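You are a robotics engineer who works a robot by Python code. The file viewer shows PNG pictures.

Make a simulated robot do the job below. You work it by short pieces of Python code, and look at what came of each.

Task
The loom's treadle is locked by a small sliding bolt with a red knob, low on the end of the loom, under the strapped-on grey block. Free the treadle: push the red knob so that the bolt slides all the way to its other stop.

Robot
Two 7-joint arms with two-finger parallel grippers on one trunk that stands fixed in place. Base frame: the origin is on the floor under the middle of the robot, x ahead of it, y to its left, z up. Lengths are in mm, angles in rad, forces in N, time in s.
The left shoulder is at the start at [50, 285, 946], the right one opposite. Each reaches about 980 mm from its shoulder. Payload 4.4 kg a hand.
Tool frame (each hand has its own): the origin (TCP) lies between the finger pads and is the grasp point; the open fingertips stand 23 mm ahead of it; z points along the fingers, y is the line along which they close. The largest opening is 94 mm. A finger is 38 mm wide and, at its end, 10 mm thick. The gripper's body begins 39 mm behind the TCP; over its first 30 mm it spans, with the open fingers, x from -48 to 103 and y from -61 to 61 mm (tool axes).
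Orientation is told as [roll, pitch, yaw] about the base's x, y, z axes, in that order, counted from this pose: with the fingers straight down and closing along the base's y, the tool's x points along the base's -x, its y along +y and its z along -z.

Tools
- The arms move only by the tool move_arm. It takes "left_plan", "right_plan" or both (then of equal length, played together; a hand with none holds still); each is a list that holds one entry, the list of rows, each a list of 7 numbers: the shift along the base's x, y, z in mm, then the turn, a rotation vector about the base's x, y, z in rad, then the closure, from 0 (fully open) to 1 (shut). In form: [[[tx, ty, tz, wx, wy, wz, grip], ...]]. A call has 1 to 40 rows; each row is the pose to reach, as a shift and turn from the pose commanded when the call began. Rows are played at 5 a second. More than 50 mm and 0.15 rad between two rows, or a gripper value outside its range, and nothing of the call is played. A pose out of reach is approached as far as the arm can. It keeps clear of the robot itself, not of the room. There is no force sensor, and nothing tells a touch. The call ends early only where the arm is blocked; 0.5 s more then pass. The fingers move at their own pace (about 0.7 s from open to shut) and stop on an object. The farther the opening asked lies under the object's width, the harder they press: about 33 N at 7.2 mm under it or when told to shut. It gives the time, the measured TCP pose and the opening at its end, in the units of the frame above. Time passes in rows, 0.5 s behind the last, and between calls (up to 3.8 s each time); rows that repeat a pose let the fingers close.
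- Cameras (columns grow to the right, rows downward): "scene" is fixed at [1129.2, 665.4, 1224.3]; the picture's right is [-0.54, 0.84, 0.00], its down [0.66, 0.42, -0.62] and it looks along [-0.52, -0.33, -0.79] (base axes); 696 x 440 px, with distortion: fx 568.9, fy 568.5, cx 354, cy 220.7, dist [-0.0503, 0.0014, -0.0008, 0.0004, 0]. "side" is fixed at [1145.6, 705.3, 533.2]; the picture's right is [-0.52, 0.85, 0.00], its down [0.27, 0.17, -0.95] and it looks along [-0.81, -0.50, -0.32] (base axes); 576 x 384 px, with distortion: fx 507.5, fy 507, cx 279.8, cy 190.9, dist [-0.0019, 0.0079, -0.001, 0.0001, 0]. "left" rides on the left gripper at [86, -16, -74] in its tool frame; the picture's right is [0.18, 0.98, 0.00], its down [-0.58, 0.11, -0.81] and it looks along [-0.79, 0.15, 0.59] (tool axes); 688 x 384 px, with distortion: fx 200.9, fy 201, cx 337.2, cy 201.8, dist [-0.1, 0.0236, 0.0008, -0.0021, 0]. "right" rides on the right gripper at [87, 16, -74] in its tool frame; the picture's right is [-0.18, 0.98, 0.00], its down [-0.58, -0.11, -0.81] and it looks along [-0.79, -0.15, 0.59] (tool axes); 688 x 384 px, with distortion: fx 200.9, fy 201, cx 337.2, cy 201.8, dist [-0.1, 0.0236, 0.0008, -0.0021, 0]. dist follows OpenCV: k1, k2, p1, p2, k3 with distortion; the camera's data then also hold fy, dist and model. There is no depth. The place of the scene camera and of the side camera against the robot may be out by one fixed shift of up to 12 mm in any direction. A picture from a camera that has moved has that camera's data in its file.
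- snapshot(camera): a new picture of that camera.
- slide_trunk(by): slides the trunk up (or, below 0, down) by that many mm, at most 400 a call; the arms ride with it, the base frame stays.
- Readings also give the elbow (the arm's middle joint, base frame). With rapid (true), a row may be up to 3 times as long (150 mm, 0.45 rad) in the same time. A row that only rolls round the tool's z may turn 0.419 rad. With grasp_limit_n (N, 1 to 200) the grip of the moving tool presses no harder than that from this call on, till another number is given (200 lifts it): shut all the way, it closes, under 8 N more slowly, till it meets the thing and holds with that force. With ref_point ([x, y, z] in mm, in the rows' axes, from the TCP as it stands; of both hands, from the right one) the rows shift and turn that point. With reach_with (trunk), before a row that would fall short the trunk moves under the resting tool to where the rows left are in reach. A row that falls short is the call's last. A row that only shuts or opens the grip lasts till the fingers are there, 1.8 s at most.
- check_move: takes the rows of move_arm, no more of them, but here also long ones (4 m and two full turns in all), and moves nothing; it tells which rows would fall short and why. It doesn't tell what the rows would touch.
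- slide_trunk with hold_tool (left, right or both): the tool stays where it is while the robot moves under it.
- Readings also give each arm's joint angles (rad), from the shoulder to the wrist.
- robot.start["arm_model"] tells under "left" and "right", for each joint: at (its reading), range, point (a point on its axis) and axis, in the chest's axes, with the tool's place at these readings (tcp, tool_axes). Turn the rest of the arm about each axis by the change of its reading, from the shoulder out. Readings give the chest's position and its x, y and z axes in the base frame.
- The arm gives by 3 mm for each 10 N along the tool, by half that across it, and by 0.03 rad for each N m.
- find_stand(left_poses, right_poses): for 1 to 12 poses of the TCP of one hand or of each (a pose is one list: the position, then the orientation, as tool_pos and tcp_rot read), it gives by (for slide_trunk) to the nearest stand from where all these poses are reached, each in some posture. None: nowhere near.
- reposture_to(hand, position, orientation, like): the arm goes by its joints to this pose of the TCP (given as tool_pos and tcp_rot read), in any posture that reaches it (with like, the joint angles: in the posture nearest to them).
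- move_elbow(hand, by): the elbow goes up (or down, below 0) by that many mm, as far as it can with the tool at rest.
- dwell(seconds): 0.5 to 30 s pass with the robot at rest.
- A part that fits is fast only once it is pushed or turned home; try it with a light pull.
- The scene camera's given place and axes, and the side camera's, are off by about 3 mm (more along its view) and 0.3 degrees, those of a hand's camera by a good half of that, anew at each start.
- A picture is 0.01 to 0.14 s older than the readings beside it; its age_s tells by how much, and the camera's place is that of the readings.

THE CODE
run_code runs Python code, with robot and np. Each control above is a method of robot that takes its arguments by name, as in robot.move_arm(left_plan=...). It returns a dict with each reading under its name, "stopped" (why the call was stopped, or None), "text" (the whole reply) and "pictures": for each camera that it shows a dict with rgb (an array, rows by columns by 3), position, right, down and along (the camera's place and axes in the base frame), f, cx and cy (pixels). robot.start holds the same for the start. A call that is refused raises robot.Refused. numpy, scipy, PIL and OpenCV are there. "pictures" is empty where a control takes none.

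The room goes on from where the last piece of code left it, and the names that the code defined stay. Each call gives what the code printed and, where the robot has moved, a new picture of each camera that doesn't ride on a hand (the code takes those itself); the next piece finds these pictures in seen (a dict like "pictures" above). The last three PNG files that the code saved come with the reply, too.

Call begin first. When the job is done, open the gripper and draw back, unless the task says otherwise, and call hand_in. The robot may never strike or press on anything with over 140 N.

Request:
begin()

```text
The code runs in /workdir/runs/start0.
time_s: 0.0
left_tool_pos: [352.9, 370.8, 480.3]
left_tcp_rot: [0.0, 0.0, 0.0]
left_finger_gap: 93.9
left_joint angles: [-0.267, 0.347, 0.021, 2.119, 0.351, -1.826, 0.166]
left_elbow: [-36.6, 429.0, 561.0]
right_tool_pos: [432.1, 2.0, 508.1]
right_tcp_rot: [0.001, 0.001, -0.002]
right_finger_gap: 94.0
right_joint angles: [0.639, 0.255, -1.222, 1.765, 0.691, -1.735, 1.265]
right_elbow: [298.8, -373.9, 618.3]
trunk travel left (down, up): [-25.0, 538.0]
chest position: [-0.3, 0.7, 946.3]
chest axes: [[1.0, -0.0004, 0.0], [0.0004, 1.0, 0.0], [0.0, 0.0, 1.0]]
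at 0 s; pictures: scene, side
```

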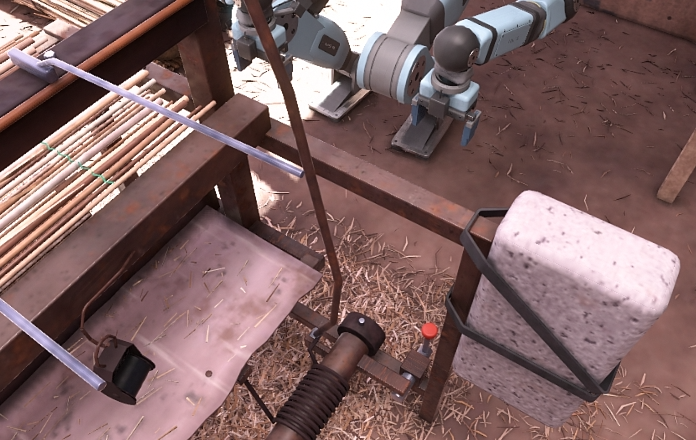

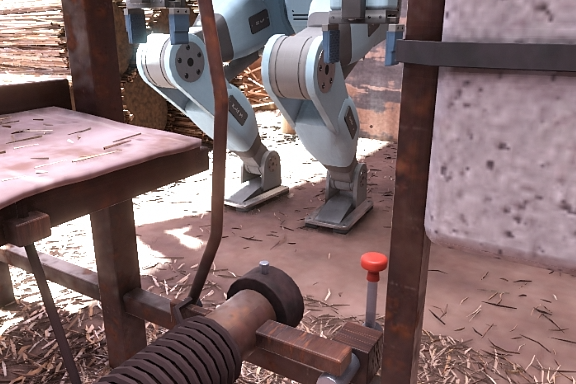

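```python
from PIL import Image
import cv2
print(robot.start.keys())
print(robot.start['text'])
for k,v in robot.start['pictures'].items():
    print(k,{a:b for a,b in v.items() if a!='rgb'})
print(robot.start['arm_model'])
def save(p,name,box=None,s=1):
    im=Image.fromarray(p['rgb'] if isinstance(p,dict) else p)
    if box: im=im.crop(box)
    im=im.resize((int(im.width*s),int(im.height*s)),Image.LANCZOS)
    im.save(name)
P=robot.start['pictures']
save(P['scene'],'a.png',(300,270,500,440),5)
save(P['side'],'b.png',(220,220,460,384),5)
r=robot.snapshot(camera='left')
print(r['text'])
save(r['pictures']['left'],'c.png',None,2)
```

```text
dict_keys(['stopped', 'text', 'time_s', 'left_tool_pos', 'left_tcp_rot', 'left_finger_gap', 'left_joint angles', 'left_elbow', 'right_tool_pos', 'right_tcp_rot', 'right_finger_gap', 'right_joint angles', 'right_elbow', 'trunk travel left (down, up)', 'chest position', 'chest axes', 'pictures', 'arm_model'])
time_s: 0.0
left_tool_pos: [352.9, 370.8, 480.3]
left_tcp_rot: [0.0, 0.0, 0.0]
left_finger_gap: 93.9
left_joint angles: [-0.267, 0.347, 0.021, 2.119, 0.351, -1.826, 0.166]
left_elbow: [-36.6, 429.0, 561.0]
right_tool_pos: [432.1, 2.0, 508.1]
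right_tcp_rot: [0.001, 0.001, -0.002]
right_finger_gap: 94.0
right_joint angles: [0.639, 0.255, -1.222, 1.765, 0.691, -1.735, 1.265]
right_elbow: [298.8, -373.9, 618.3]
trunk travel left (down, up): [-25.0, 538.0]
chest position: [-0.3, 0.7, 946.3]
chest axes: [[1.0, -0.0004, 0.0], [0.0004, 1.0, 0.0], [0.0, 0.0, 1.0]]
scene {'position': array([1129.2,  665.4, 1224.3]), 'right': array([-0.537 ,  0.8436,  0.    ]), 'down': array([ 0.6634,  0.4224, -0.6176]), 'along': array([-0.521 , -0.3317, -0.7865]), 'f': 568.9, 'cx': 354.0, 'cy': 220.7, 'fy': 568.5, 'dist': array([-0.0503,  0.0014, -0.0008,  0.0004,  0.    ]), 'model': 'radial', 'age_s': 0.109}
right {'position': array([345.3,  19.8, 582. ]), 'right': array([ 1.869e-01,  9.824e-01, -5.000e-04]), 'down': array([ 0.5811, -0.1101,  0.8063]), 'along': array([ 0.7921, -0.151 , -0.5914]), 'f': 200.9, 'cx': 337.2, 'cy': 201.8, 'fy': 201.0, 'dist': array([-0.1   ,  0.0236,  0.0008, -0.0021,  0.    ]), 'model': 'radial', 'age_s': 0.119}
left {'position': array([265.8, 355.4, 555.6]), 'right': array([-1.842e-01,  9.828e-01, -7.000e-04]), 'down': array([0.5809, 0.1094, 0.8066]), 'along': array([ 0.7928,  0.1482, -0.5911]), 'f': 200.9, 'cx': 337.2, 'cy': 201.8, 'fy': 201.0, 'dist': array([-0.1   ,  0.0236,  0.0008, -0.0021,  0.    ]), 'model': 'radial', 'age_s': 0.109}
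side {'position': array([1145.6,  705.3,  533.2]), 'right': array([-0.5245,  0.8514,  0.    ]), 'down': array([ 0.269 ,  0.1657, -0.9488]), 'along': array([-0.8078, -0.4976, -0.3159]), 'f': 507.5, 'cx': 279.8, 'cy': 190.9, 'fy': 507.0, 'dist': array([-0.0019,  0.0079, -0.001 ,  0.0001,  0.    ]), 'model': 'radial', 'age_s': 0.117}
{'left': {'at': [-0.26704, 0.3468, 0.02094, 2.11831, 0.35151, -1.82649, 0.16581], 'range': [[-1.15192, 2.96706], [-0.40143, 2.56563], [-2.56563, 2.56563], [0.03491, 2.51327], [-2.86234, 2.86234], [-2.00713, 2.00713], [-3.00197, 3.00197]], 'point': [[50.0, 209.4, 0.0], [50.0, 285.0, 0.0], [18.7, 327.8, -114.3], [-34.9, 428.1, -386.1], [93.0, 413.7, -371.9], [352.6, 370.1, -303.2], [352.6, 370.1, -358.2]], 'axis': [[0.0, -1.0, 0.0], [0.9645, 0.0, -0.2639], [0.2482, -0.3399, 0.9071], [-0.0694, -0.9403, -0.3333], [-0.9542, 0.1601, -0.2528], [-0.1654, -0.9862, -0.0001], [0.0001, -0.0001, 1.0]], 'slides': [False, False, False, False, False, False, False], 'tcp': [352.6, 370.1, -465.2], 'tool_axes': [[-1.0, 0.0004, 0.0001], [0.0004, 1.0, 0.0001], [-0.0001, 0.0001, -1.0]]}, 'right': {'at': [0.63809, 0.25447, -1.22121, 1.76435, 0.69028, -1.73486, 1.26606], 'range': [[-1.15192, 2.96706], [-0.40143, 2.56563], [-2.56563, 2.56563], [0.03491, 2.51327], [-2.86234, 2.86234], [-2.00713, 2.00713], [-3.00197, 3.00197]], 'point': [[50.0, -209.4, 0.0], [50.0, -285.0, 0.0], [122.6, -316.7, -97.9], [300.5, -372.5, -326.2], [351.4, -253.6, -320.5], [432.3, 2.3, -276.1], [432.3, 2.3, -331.1]], 'axis': [[0.0, -1.0, 0.0], [-0.8032, 0.0, -0.5957], [0.5765, -0.2517, -0.7774], [0.7033, -0.3315, 0.6289], [0.2973, 0.9407, 0.1634], [0.9535, -0.3015, 0.0008], [0.0008, -0.0002, -1.0]], 'slides': [False, False, False, False, False, False, False], 'tcp': [432.4, 2.3, -438.1], 'tool_axes':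 [[-1.0, 0.0015, -0.0008], [0.0015, 1.0, -0.0002], [0.0008, -0.0002, -1.0]]}}
taken
at 0 s; pictures: a.png, b.png, c.png
```

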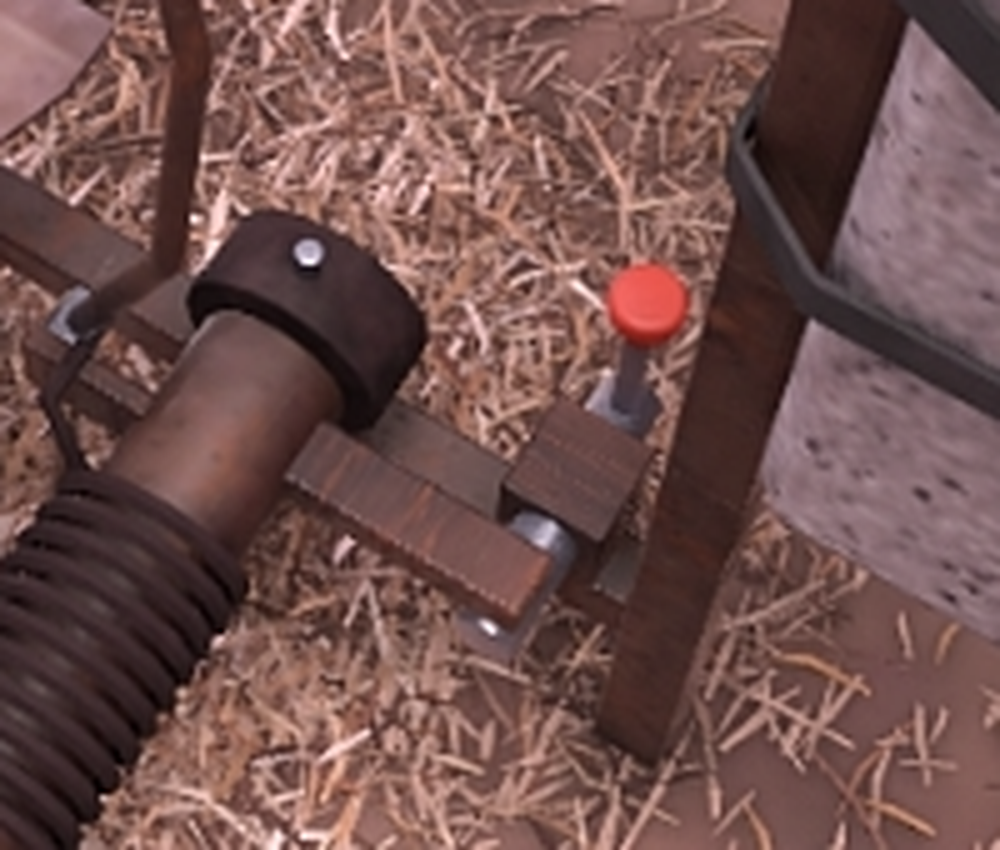

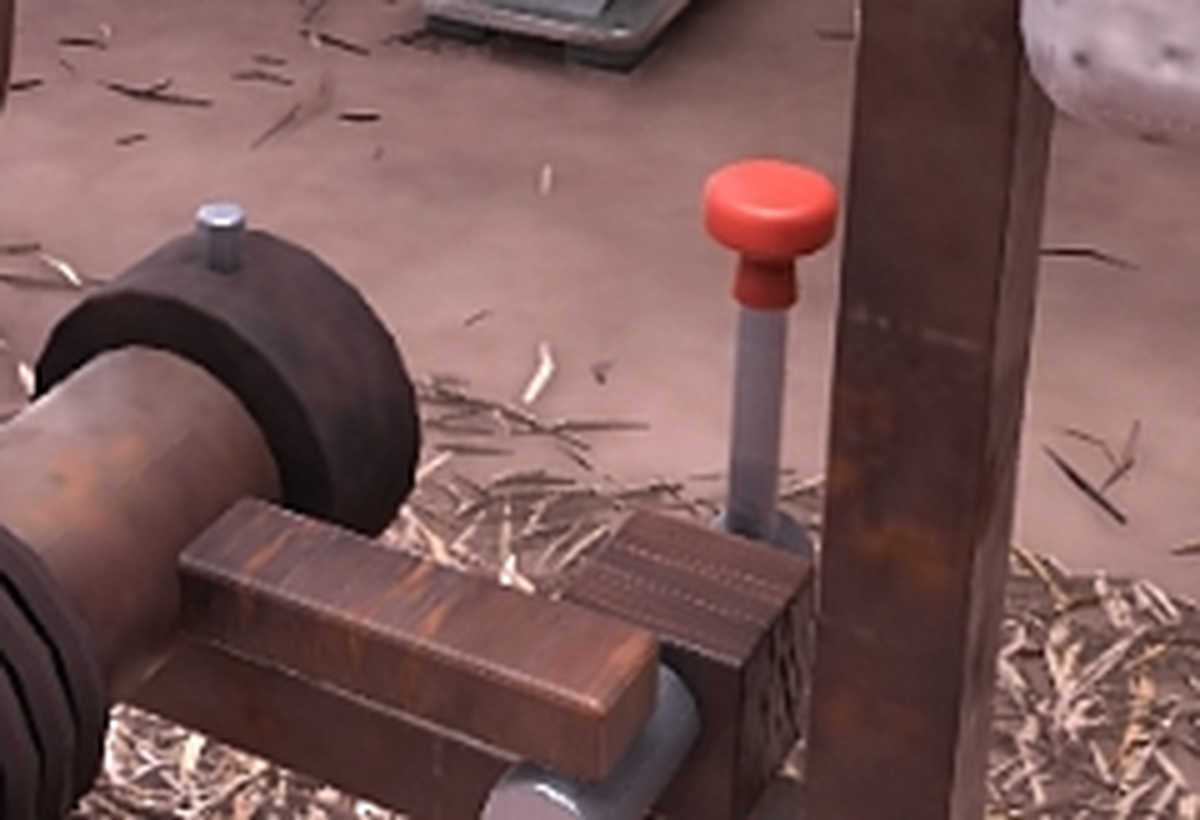

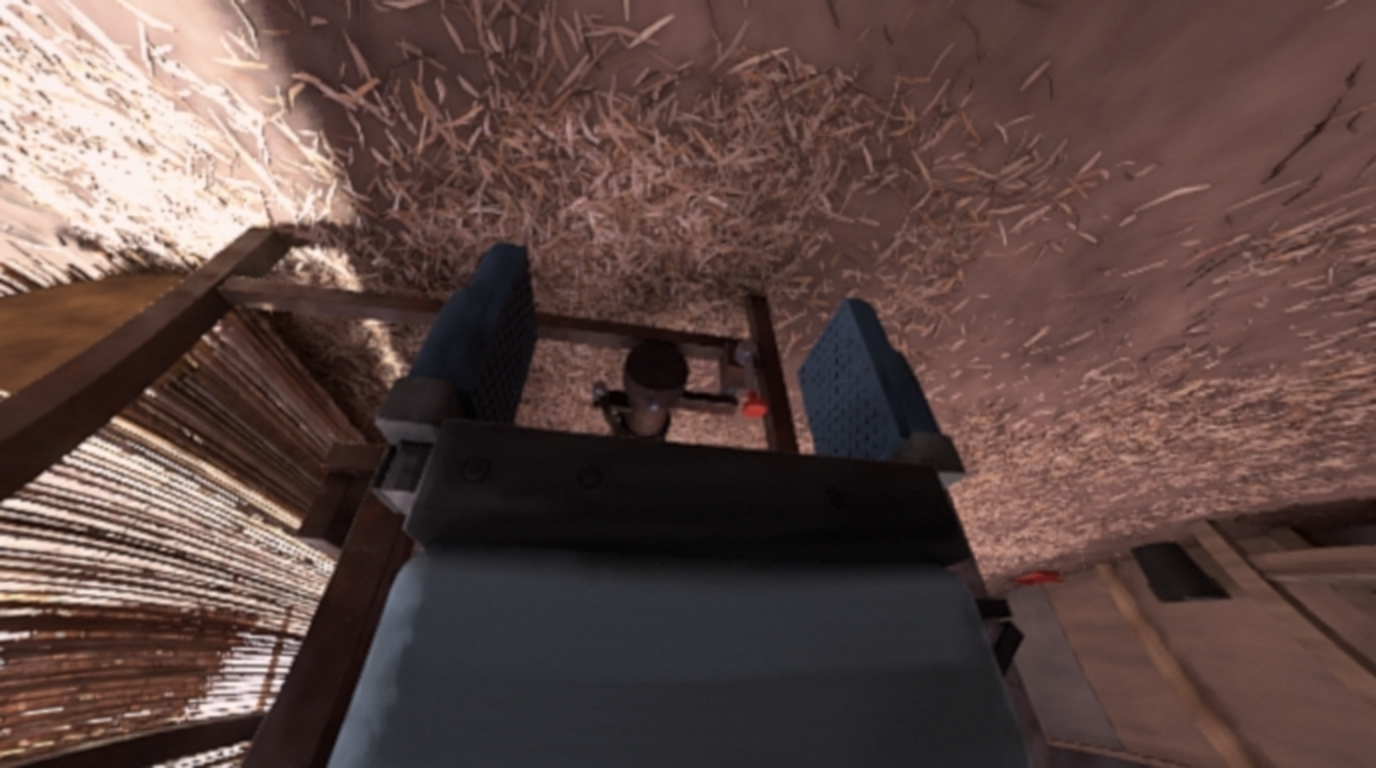

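```python
def ray(p,u,v):
    K=np.array([[p['f'],0,p['cx']],[0,p.get('fy',p['f']),p['cy']],[0,0,1]])
    q=cv2.undistortPointsIter(np.array([[[u,v]]],float),K,np.array(p['dist']),None,None,(3,100,1e-9))[0,0]
    d=q[0]*np.array(p['right'])+q[1]*np.array(p['down'])+np.array(p['along'])
    return np.array(p['position']),d/np.linalg.norm(d)
def tri(*obs):
    A=np.zeros((3,3));b=np.zeros(3);R=[]
    for p,u,v in obs:
        o,d=ray(p,u,v);M=np.eye(3)-np.outer(d,d);A+=M;b+=M@o;R.append((o,M))
    X=np.linalg.solve(A,b)
    return X.round(1),[round(float(np.linalg.norm(M@(X-o))),1) for o,M in R]
def proj(p,X):
    K=np.array([[p['f'],0,p['cx']],[0,p.get('fy',p['f']),p['cy']],[0,0,1]])
    R=np.array([p['right'],p['down'],p['along']])
    Y=(np.atleast_2d(X)-p['position'])@R.T
    return cv2.projectPoints(Y.astype(float),np.zeros(3),np.zeros(3),K,np.array(p['dist']))[0][:,0]
def onplane(p,u,v,ax,val):
    o,d=ray(p,u,v);return (o+d*(val-o[ax])/d[ax]).round(1)
S,D,L=P['scene'],P['side'],r['pictures']['left']
sc=lambda x,y:(S,300+x/5-.4,270+y/5-.4)
sd=lambda x,y:(D,220+x/5-.4,220+y/5-.4)
print('knob top',tri(sc(649,297),sd(771,186)), tri(sc(649,297),sd(771,186),(L,377.5,203)))
print('collar screw',tri(sc(308,251),sd(220,213)))
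print('block top corners',tri(sc(558,398),sd(636,510)),tri(sc(653,450),sd(812,561)),tri(sc(600,540),sd(741,665)),tri(sc(502,487),sd(562,595)))
print('arm top corners',tri(sc(553,560),sd(660,635)),tri(sc(517,617),sd(603,708)),tri(sc(287,478),sd(180,560)),tri(sc(325,423),sd(248,498)))
print('stem base',tri(sc(622,408),sd(750,530)))
save(P['scene'],'a.png',None,2)
save(P['side'],'b.png',None,2)
rr=robot.snapshot(camera='right')
save(rr['pictures']['right'],'c.png',None,2)
```

```text
knob top (array([642.5, 520.7, 279. ]), [0.5, 0.5]) (array([635.8, 520.4, 272.9]), [3.5, 3.2, 4.1])
collar screw (array([684.1, 398.2, 257.9]), [0.1, 0.1])
block top corners (array([656.8, 497.9, 193.8]), [0.2, 0.2]) (array([656.3, 540.7, 194.6]), [1.2, 1.2]) (array([698.8, 540.8, 192.7]), [1.2, 1.2]) (array([701.8, 499.1, 197.1]), [1.2, 1.2])
arm top corners (array([723. , 531.8, 211.6]), [1.0, 1.0]) (array([748.6, 531. , 209.6]), [0.9, 0.9]) (array([747.5, 428.8, 207.5]), [0.2, 0.2]) (array([721.2, 429.6, 209.3]), [0.1, 0.1])
stem base (array([644.9, 521.4, 189.8]), [1.0, 1.0])
at 0 s; pictures: a.png, b.png, c.png
```

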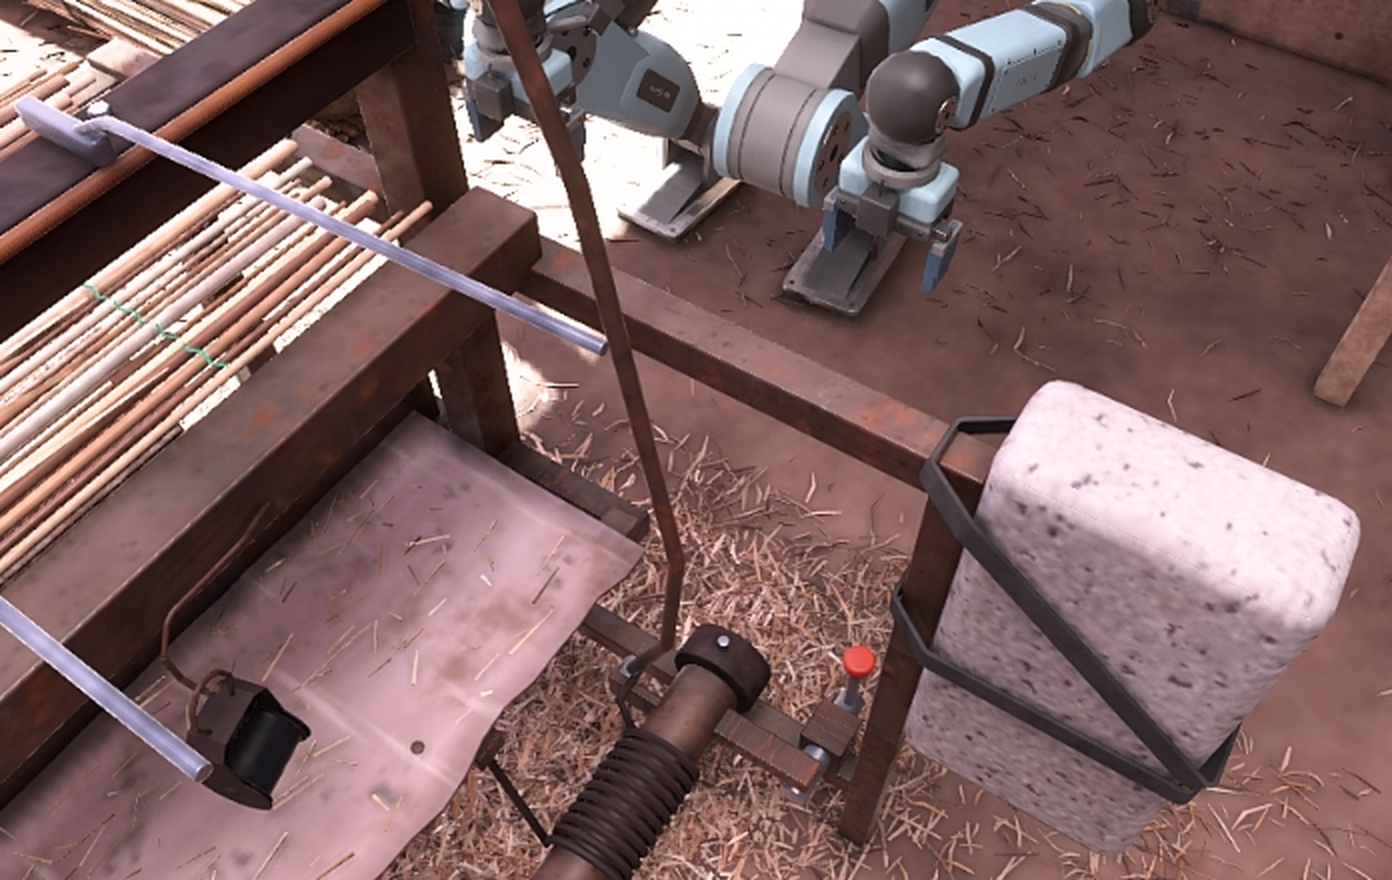

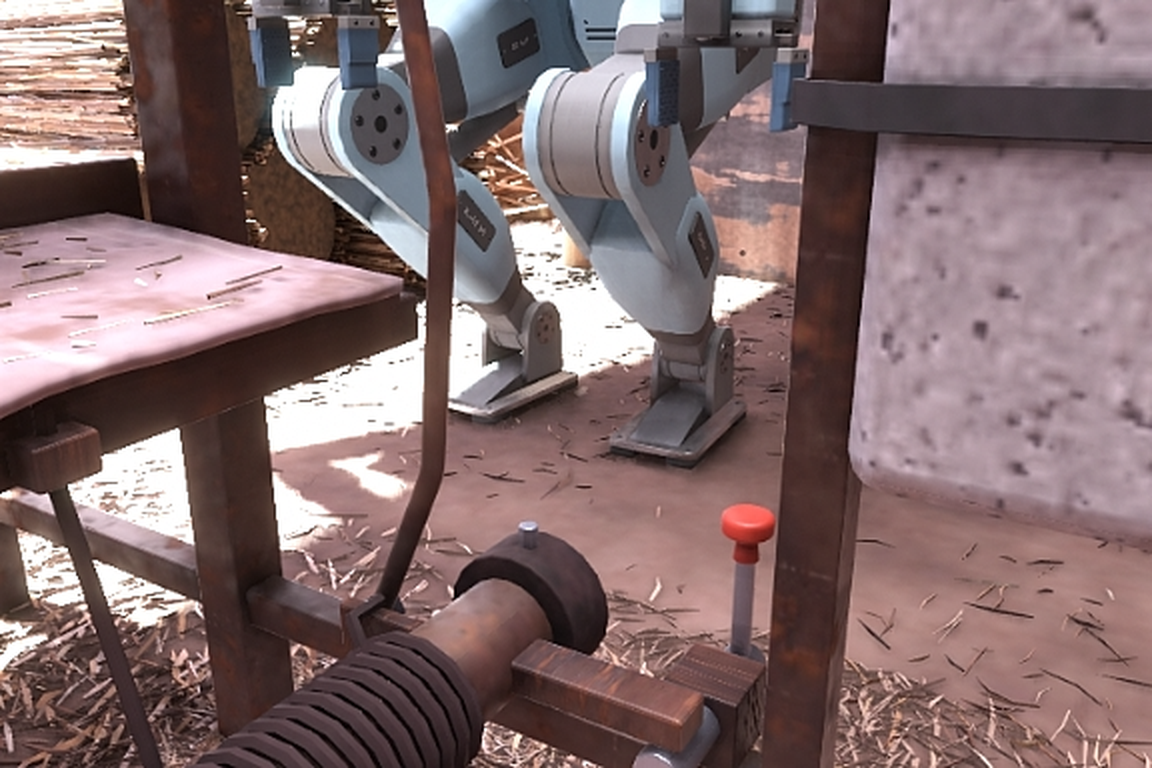

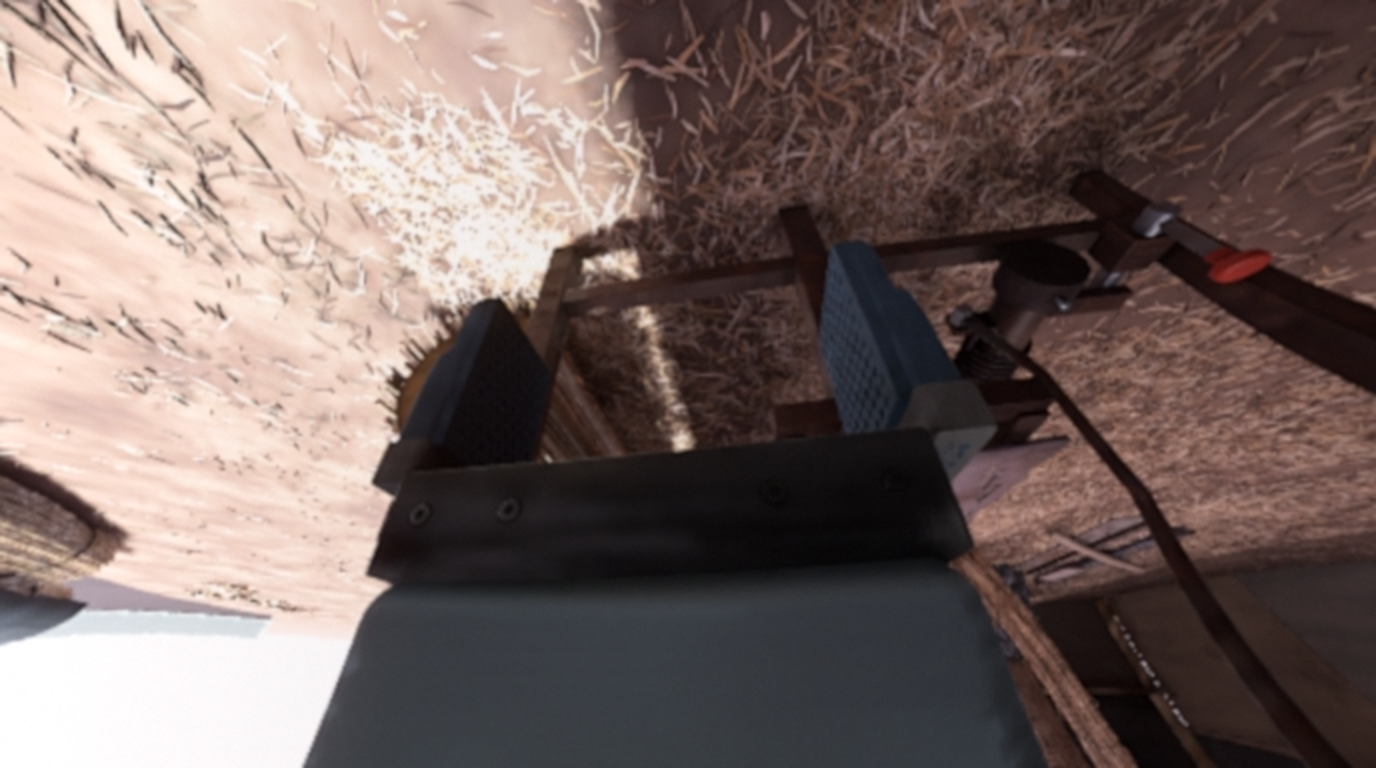

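```python
R0=rr['pictures']['right']
print('knob all',tri(sc(649,297),sd(771,186),(R0,1239/2,266/2)))
print('knob hands',tri((L,377.5,203),(R0,1239/2,266/2)))
print('post foot', onplane(S,840/2,832/2,2,0),onplane(S,864/2,845/2,2,0),onplane(S,875/2,822/2,2,0))
for x in (660,680,700):
    print(x,'post edges side',onplane(D,778/2,560/2,0,x),onplane(D,836/2,560/2,0,x),onplane(D,853/2,560/2,0,x))
    print(x,'top rail',onplane(S,545/2,238/2,0,x),onplane(S,945/2,425/2,0,x),onplane(S,925/2,460/2,0,x),onplane(S,920/2,488/2,0,x))
print('grey bottom corner',tri((S,908/2,742/2),(D,856/2,472/2)))
print('strap corner',tri((S,922/2,660/2),(D,877/2,110/2)),tri((S,897/2,598/2),(D,795/2,103/2)))
for y in (600,): print(onplane(S,1050/2,385/2,1,y),onplane(S,995/2,465/2,1,y))
print('rod bend',tri((S,676/2,560/2),(D,432/2,475/2)))
save(L,'c.png',(280,130,440,240),8)
save(R0,'b.png',(480,70,688,200),6)
```

```text
knob all (array([640. , 518.2, 274.2]), [1.3, 3.6, 4.1])
knob hands (array([650.5, 531.2, 260.4]), [1.6, 1.6])
post foot [695.8 558.9   0. ] [694.5 587.6   0. ] [665.7 585.9   0. ]
660 post edges side [660.  546.7 264.8] [660.  578.2 273.7] [660.  587.  276.2]
660 top rail [660.  224.7 660.9] [660.  547.3 656.6] [660.  540.1 614.2] [660.  541.5 583. ]
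680 post edges side [680.  553.3 275.8] [680.  583.4 284.4] [680.  591.9 286.7]
680 top rail [680.  243.5 684.9] [680.  552.3 680.8] [680.  545.4 640.2] [680.  546.7 610.3]
700 post edges side [700.  559.8 286.9] [700.  588.6 295. ] [700.  596.7 297.3]
700 top rail [700.  262.3 709. ] [700.  557.4 705. ] [700.  550.8 666.2] [700.  552.  637.6]
grey bottom corner (array([727.1, 600.9, 354.4]), [0.2, 0.2])
strap corner (array([738.2, 595.5, 508.9]), [2.0, 2.0]) (array([704.1, 554.8, 509. ]), [1.6, 1.6])
[651.6 600.  720.3] [745.  600.  746.7]
rod bend (array([637.9, 301.9, 252.4]), [10.8, 10.8])
at 0 s; pictures: c.png, b.png
```

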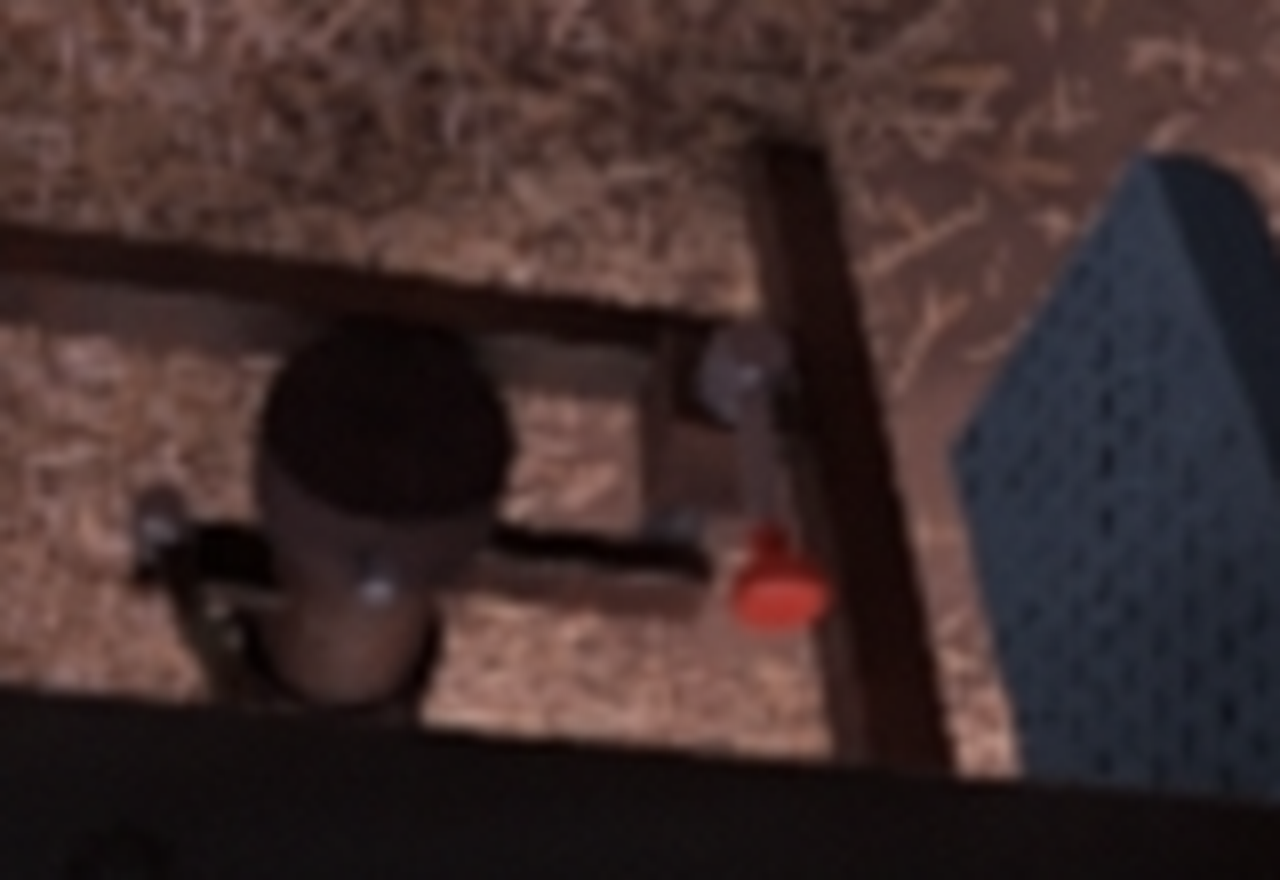

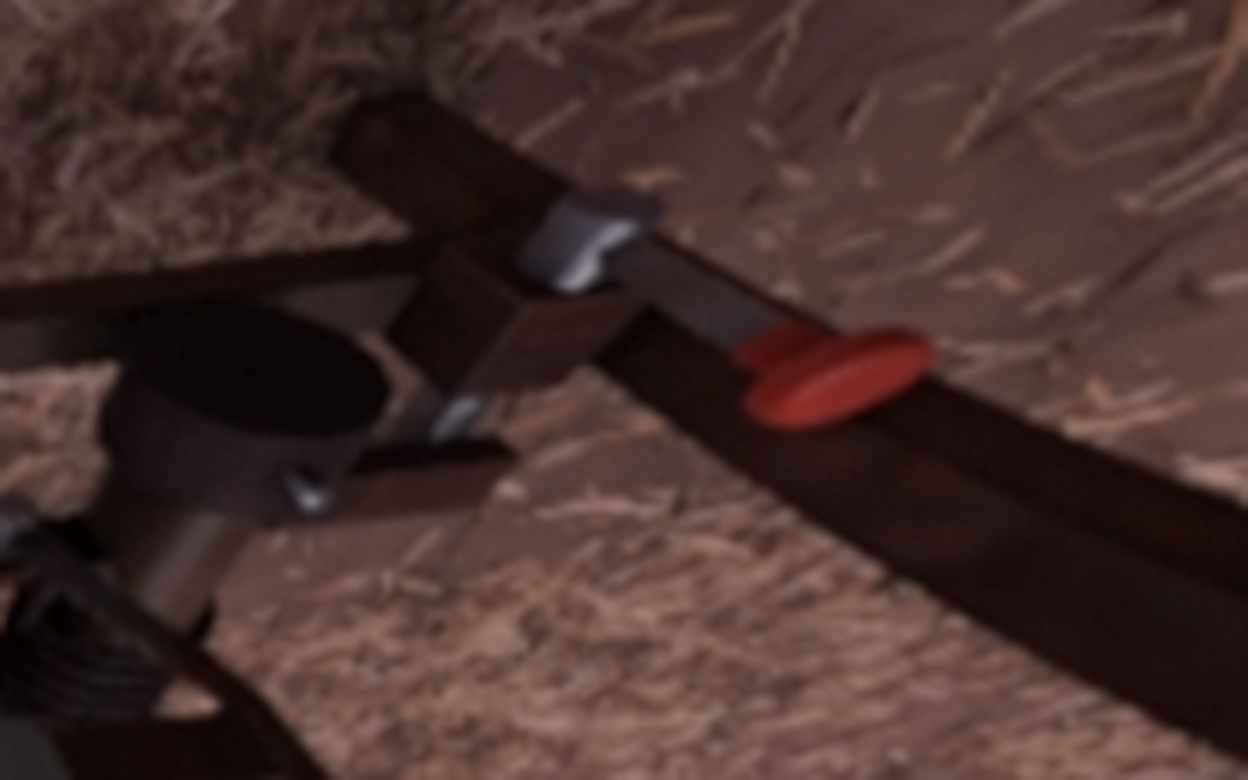

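```python
from scipy.spatial.transform import Rotation as Rot
for roll,pitch in [(0.5,-0.3),(0.6,-0.3),(0.6,-0.2),(0.6,-0.4),(0.5,-0.2)]:
    q=robot.find_stand(left_poses=[[690,516,276,roll,pitch,0],[690,500,320,roll,pitch,0],[590,516,276,roll,pitch,0]])
    print(roll,pitch,q['text'])
cur=np.array(robot.start['left_tool_pos'])
rv=Rot.from_euler('xyz',[0.6,-0.3,0]).as_rotvec()
q=robot.check_move(left_plan=[[list(np.array([540,480,380])-cur)+list(rv)+[1],list(np.array([690,500,320])-cur)+list(rv)+[1],list(np.array([690,516,276])-cur)+list(rv)+[1]]])
print(q['text'])
save(D,'a.png',(300,0,430,90),8)
save(S,'b.png',(390,10,510,160),6)
```

```text
0.5 -0.3 by: None
0.6 -0.3 by: None
0.6 -0.2 by: None
0.6 -0.4 by: None
0.5 -0.2 by: None
every row is in reach
at 0 s; pictures: scene, side, a.png, b.png
```

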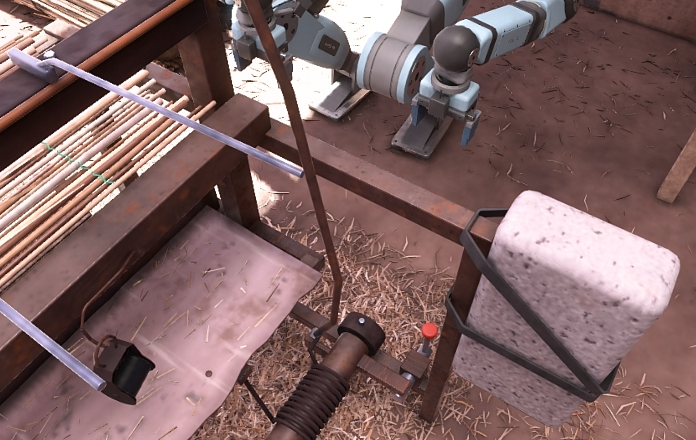

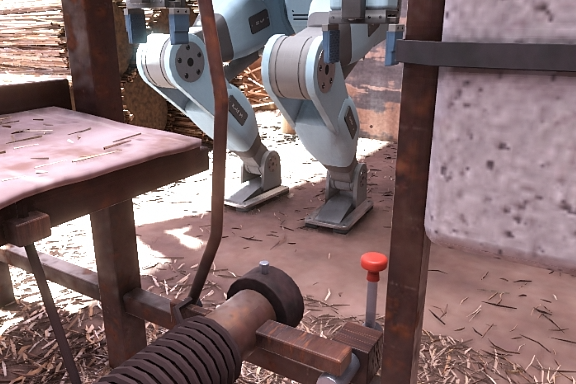

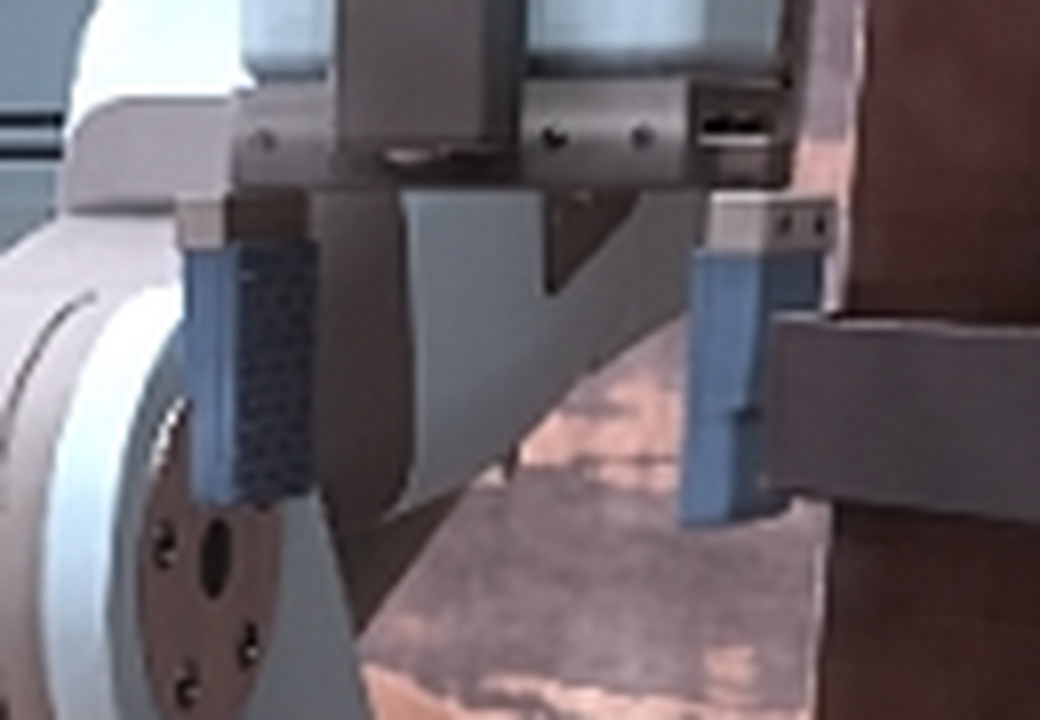

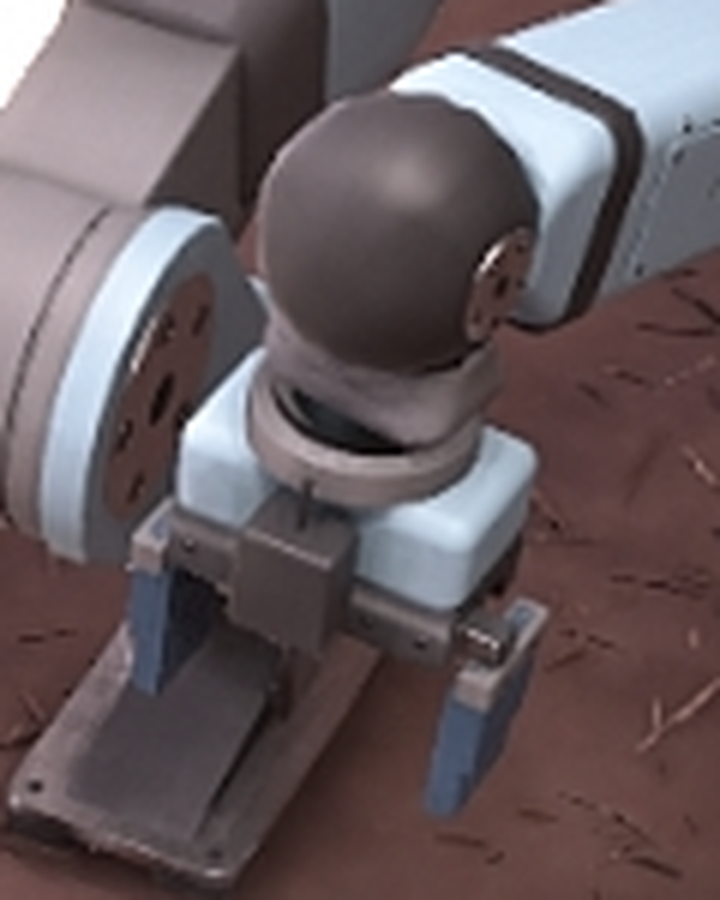

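```python
st=robot.slide_trunk(by=-24)
print(st['text'])
def rows_to(p0,r0,p1,r1,grip,step=25,rs=0.08):
    p0=np.array(p0,float);p1=np.array(p1,float)
    dv=(Rot.from_euler('xyz',r1)*Rot.from_euler('xyz',r0).inv()).as_rotvec()
    n=int(max(1,np.ceil(np.linalg.norm(p1-p0)/step),np.ceil(np.linalg.norm(dv)/rs)))
    return [[float(x) for x in list((p1-p0)*i/n)+list(dv*i/n)+[grip]] for i in range(1,n+1)]
def goto(p,rpy,grip=1,step=25,rs=0.08):
    global st
    rows=rows_to(st['left_tool_pos'],st['left_tcp_rot'],p,rpy,grip,step,rs)
    st=robot.move_arm(left_plan=[rows])
    print(st['stopped']);print(st['text'])
    return st
def snap(c): return robot.snapshot(camera=c)['pictures'][c]
ORI=[0.6,-0.33,0]
goto([450,430,420],[0.3,-0.15,0])
goto([550,480,350],ORI)
L1=snap('left');save(L1,'c.png',None,2)
```

```text
time_s: 1.0
left_tool_pos: [351.8, 370.7, 457.5]
left_tcp_rot: [0.0, 0.0, 0.0]
left_finger_gap: 93.9
left_joint angles: [-0.269, 0.347, 0.021, 2.115, 0.351, -1.822, 0.166]
left_elbow: [-33.9, 432.5, 536.8]
right_tool_pos: [432.0, 2.1, 484.4]
right_tcp_rot: [0.001, 0.001, -0.002]
right_finger_gap: 94.0
right_joint angles: [0.637, 0.255, -1.222, 1.763, 0.689, -1.731, 1.265]
right_elbow: [297.5, -372.6, 595.4]
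trunk travel left (down, up): [-1.0, 562.0]
chest position: [0.6, 0.5, 923.3]
chest axes: [[1.0, 0.0, -0.0001], [0.0, 1.0, 0.0], [0.0001, 0.0, 1.0]]
None
time_s: 2.6
left_tool_pos: [450.8, 429.5, 417.5]
left_tcp_rot: [0.296, -0.149, 0.001]
left_finger_gap: 0.2
left_joint angles: [-0.089, 0.41, -0.089, 1.852, 0.082, -1.614, 0.188]
left_elbow: [35.8, 454.1, 537.2]
right_tool_pos: [432.0, 2.0, 484.3]
right_tcp_rot: [0.001, 0.001, -0.002]
right_finger_gap: 94.0
right_joint angles: [0.637, 0.255, -1.222, 1.763, 0.689, -1.731, 1.265]
right_elbow: [297.5, -372.6, 595.4]
left joints allow a turn about the tool's z of: [4.014, -0.349]
trunk travel left (down, up): [-1.0, 562.0]
chest position: [0.7, 0.5, 923.3]
chest axes: [[1.0, 0.0, -0.0001], [0.0, 1.0, -0.0001], [0.0001, 0.0001, 1.0]]
None
time_s: 4.4
left_tool_pos: [550.3, 479.6, 351.5]
left_tcp_rot: [0.606, -0.333, -0.003]
left_finger_gap: 0.2
left_joint angles: [0.11, 0.374, -0.206, 1.429, -0.283, -1.302, 0.368]
left_elbow: [113.5, 433.2, 533.7]
right_tool_pos: [432.0, 2.0, 484.3]
right_tcp_rot: [0.001, -0.001, -0.002]
right_finger_gap: 94.0
right_joint angles: [0.637, 0.255, -1.222, 1.763, 0.689, -1.731, 1.265]
right_elbow: [297.5, -372.6, 595.4]
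left joints allow a turn about the tool's z of: [4.189, -0.524]
trunk travel left (down, up): [-1.0, 562.0]
chest position: [0.6, 0.5, 923.3]
chest axes: [[1.0, 0.0, 0.0], [0.0, 1.0, 0.0], [0.0, 0.0, 1.0]]
at 4 s; pictures: scene, side, c.png
```

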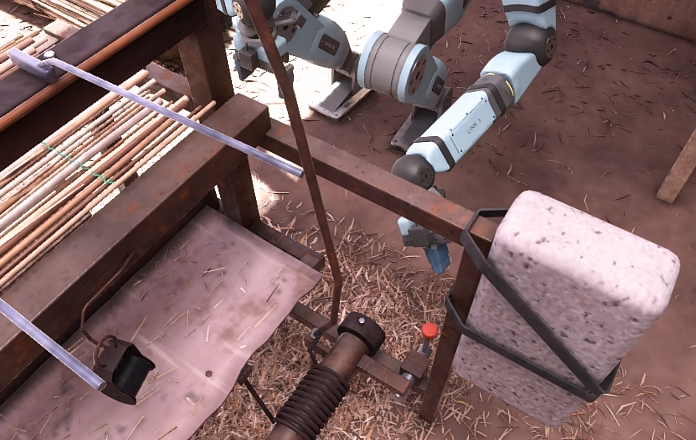

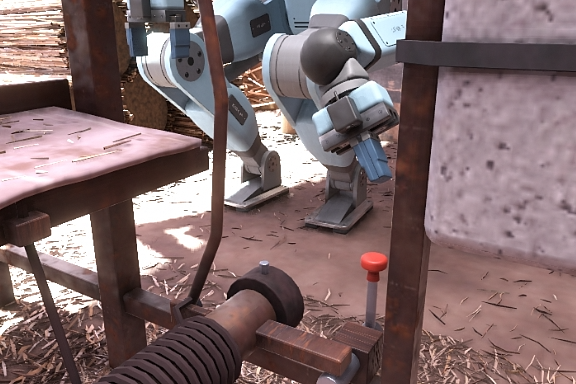

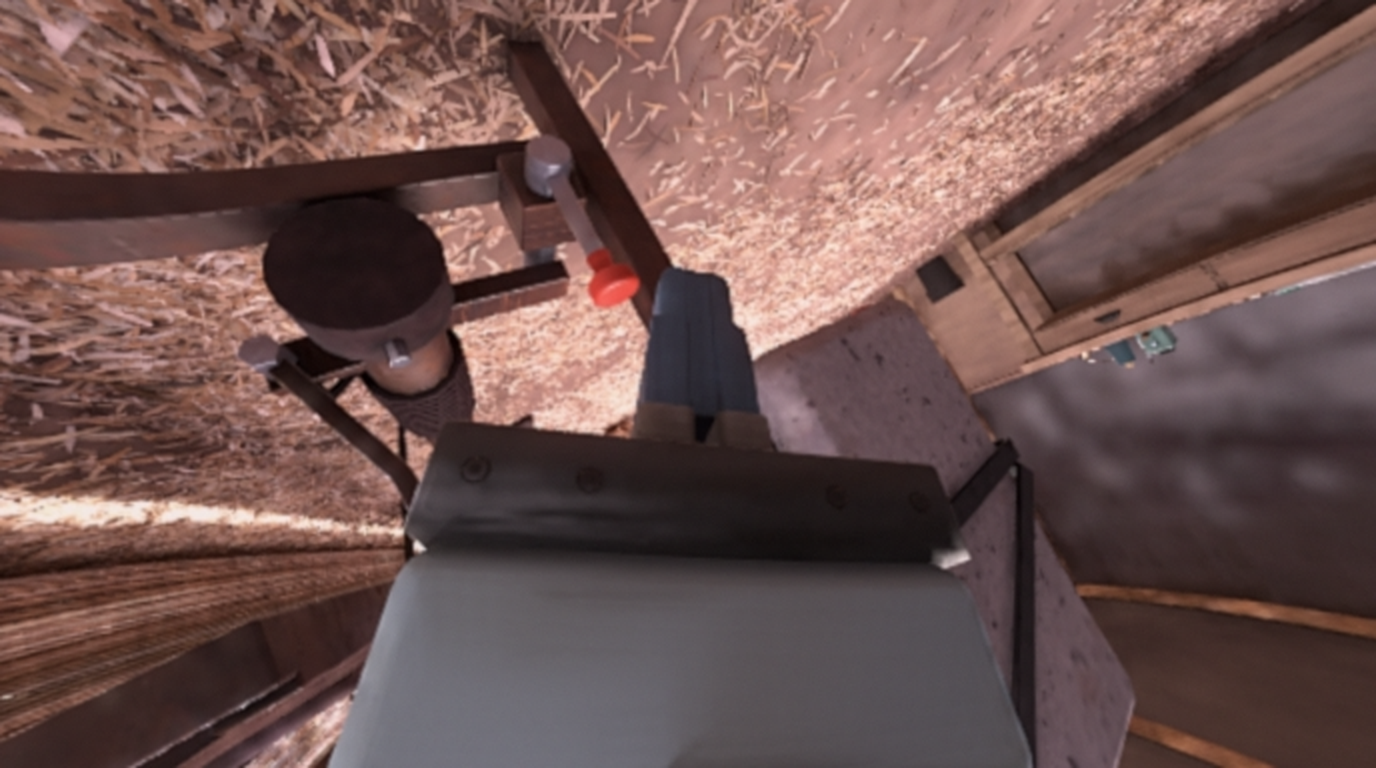

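```python
from PIL import ImageDraw
R0m=np.diag([-1.,1,-1])
def tool2base(s,pts):
    R=Rot.from_euler('xyz',s['left_tcp_rot']).as_matrix()@R0m
    return np.array(s['left_tool_pos'])+np.atleast_2d(pts)@R.T
def overlay(p,pts,name,box,s):
    im=Image.fromarray(p['rgb']).crop(box);im=im.resize((im.width*s,im.height*s),Image.LANCZOS)
    d=ImageDraw.Draw(im)
    for u,v in proj(p,pts):
        x=(u+.5-box[0])*s;y=(v+.5-box[1])*s
        d.ellipse((x-3,y-3,x+3,y+3),fill=(0,255,0))
    im.save(name)
tips=[[a,b,23] for a in(-19,19) for b in (-10,10)]
pts=np.vstack([tool2base(st,tips),[[642.5,520.7,279],[656.8,497.9,193.8],[656.3,540.7,194.6],[698.8,540.8,192.7],[701.8,499.1,197.1],[723,531.8,211.6],[748.6,531,209.6],[684.1,398.2,257.9],[665,558,0],[665,588,0],[665,558,250],[665,588,250],[696,558,300]]])
overlay(seen['side'],pts,'a.png',(290,60,440,290),5)
overlay(seen['scene'],pts,'b.png',(370,200,490,400),6)
overlay(L1,pts,'c.png',(170,0,400,230),5)
```

```text
at 4 s; pictures: a.png, b.png, c.png
```

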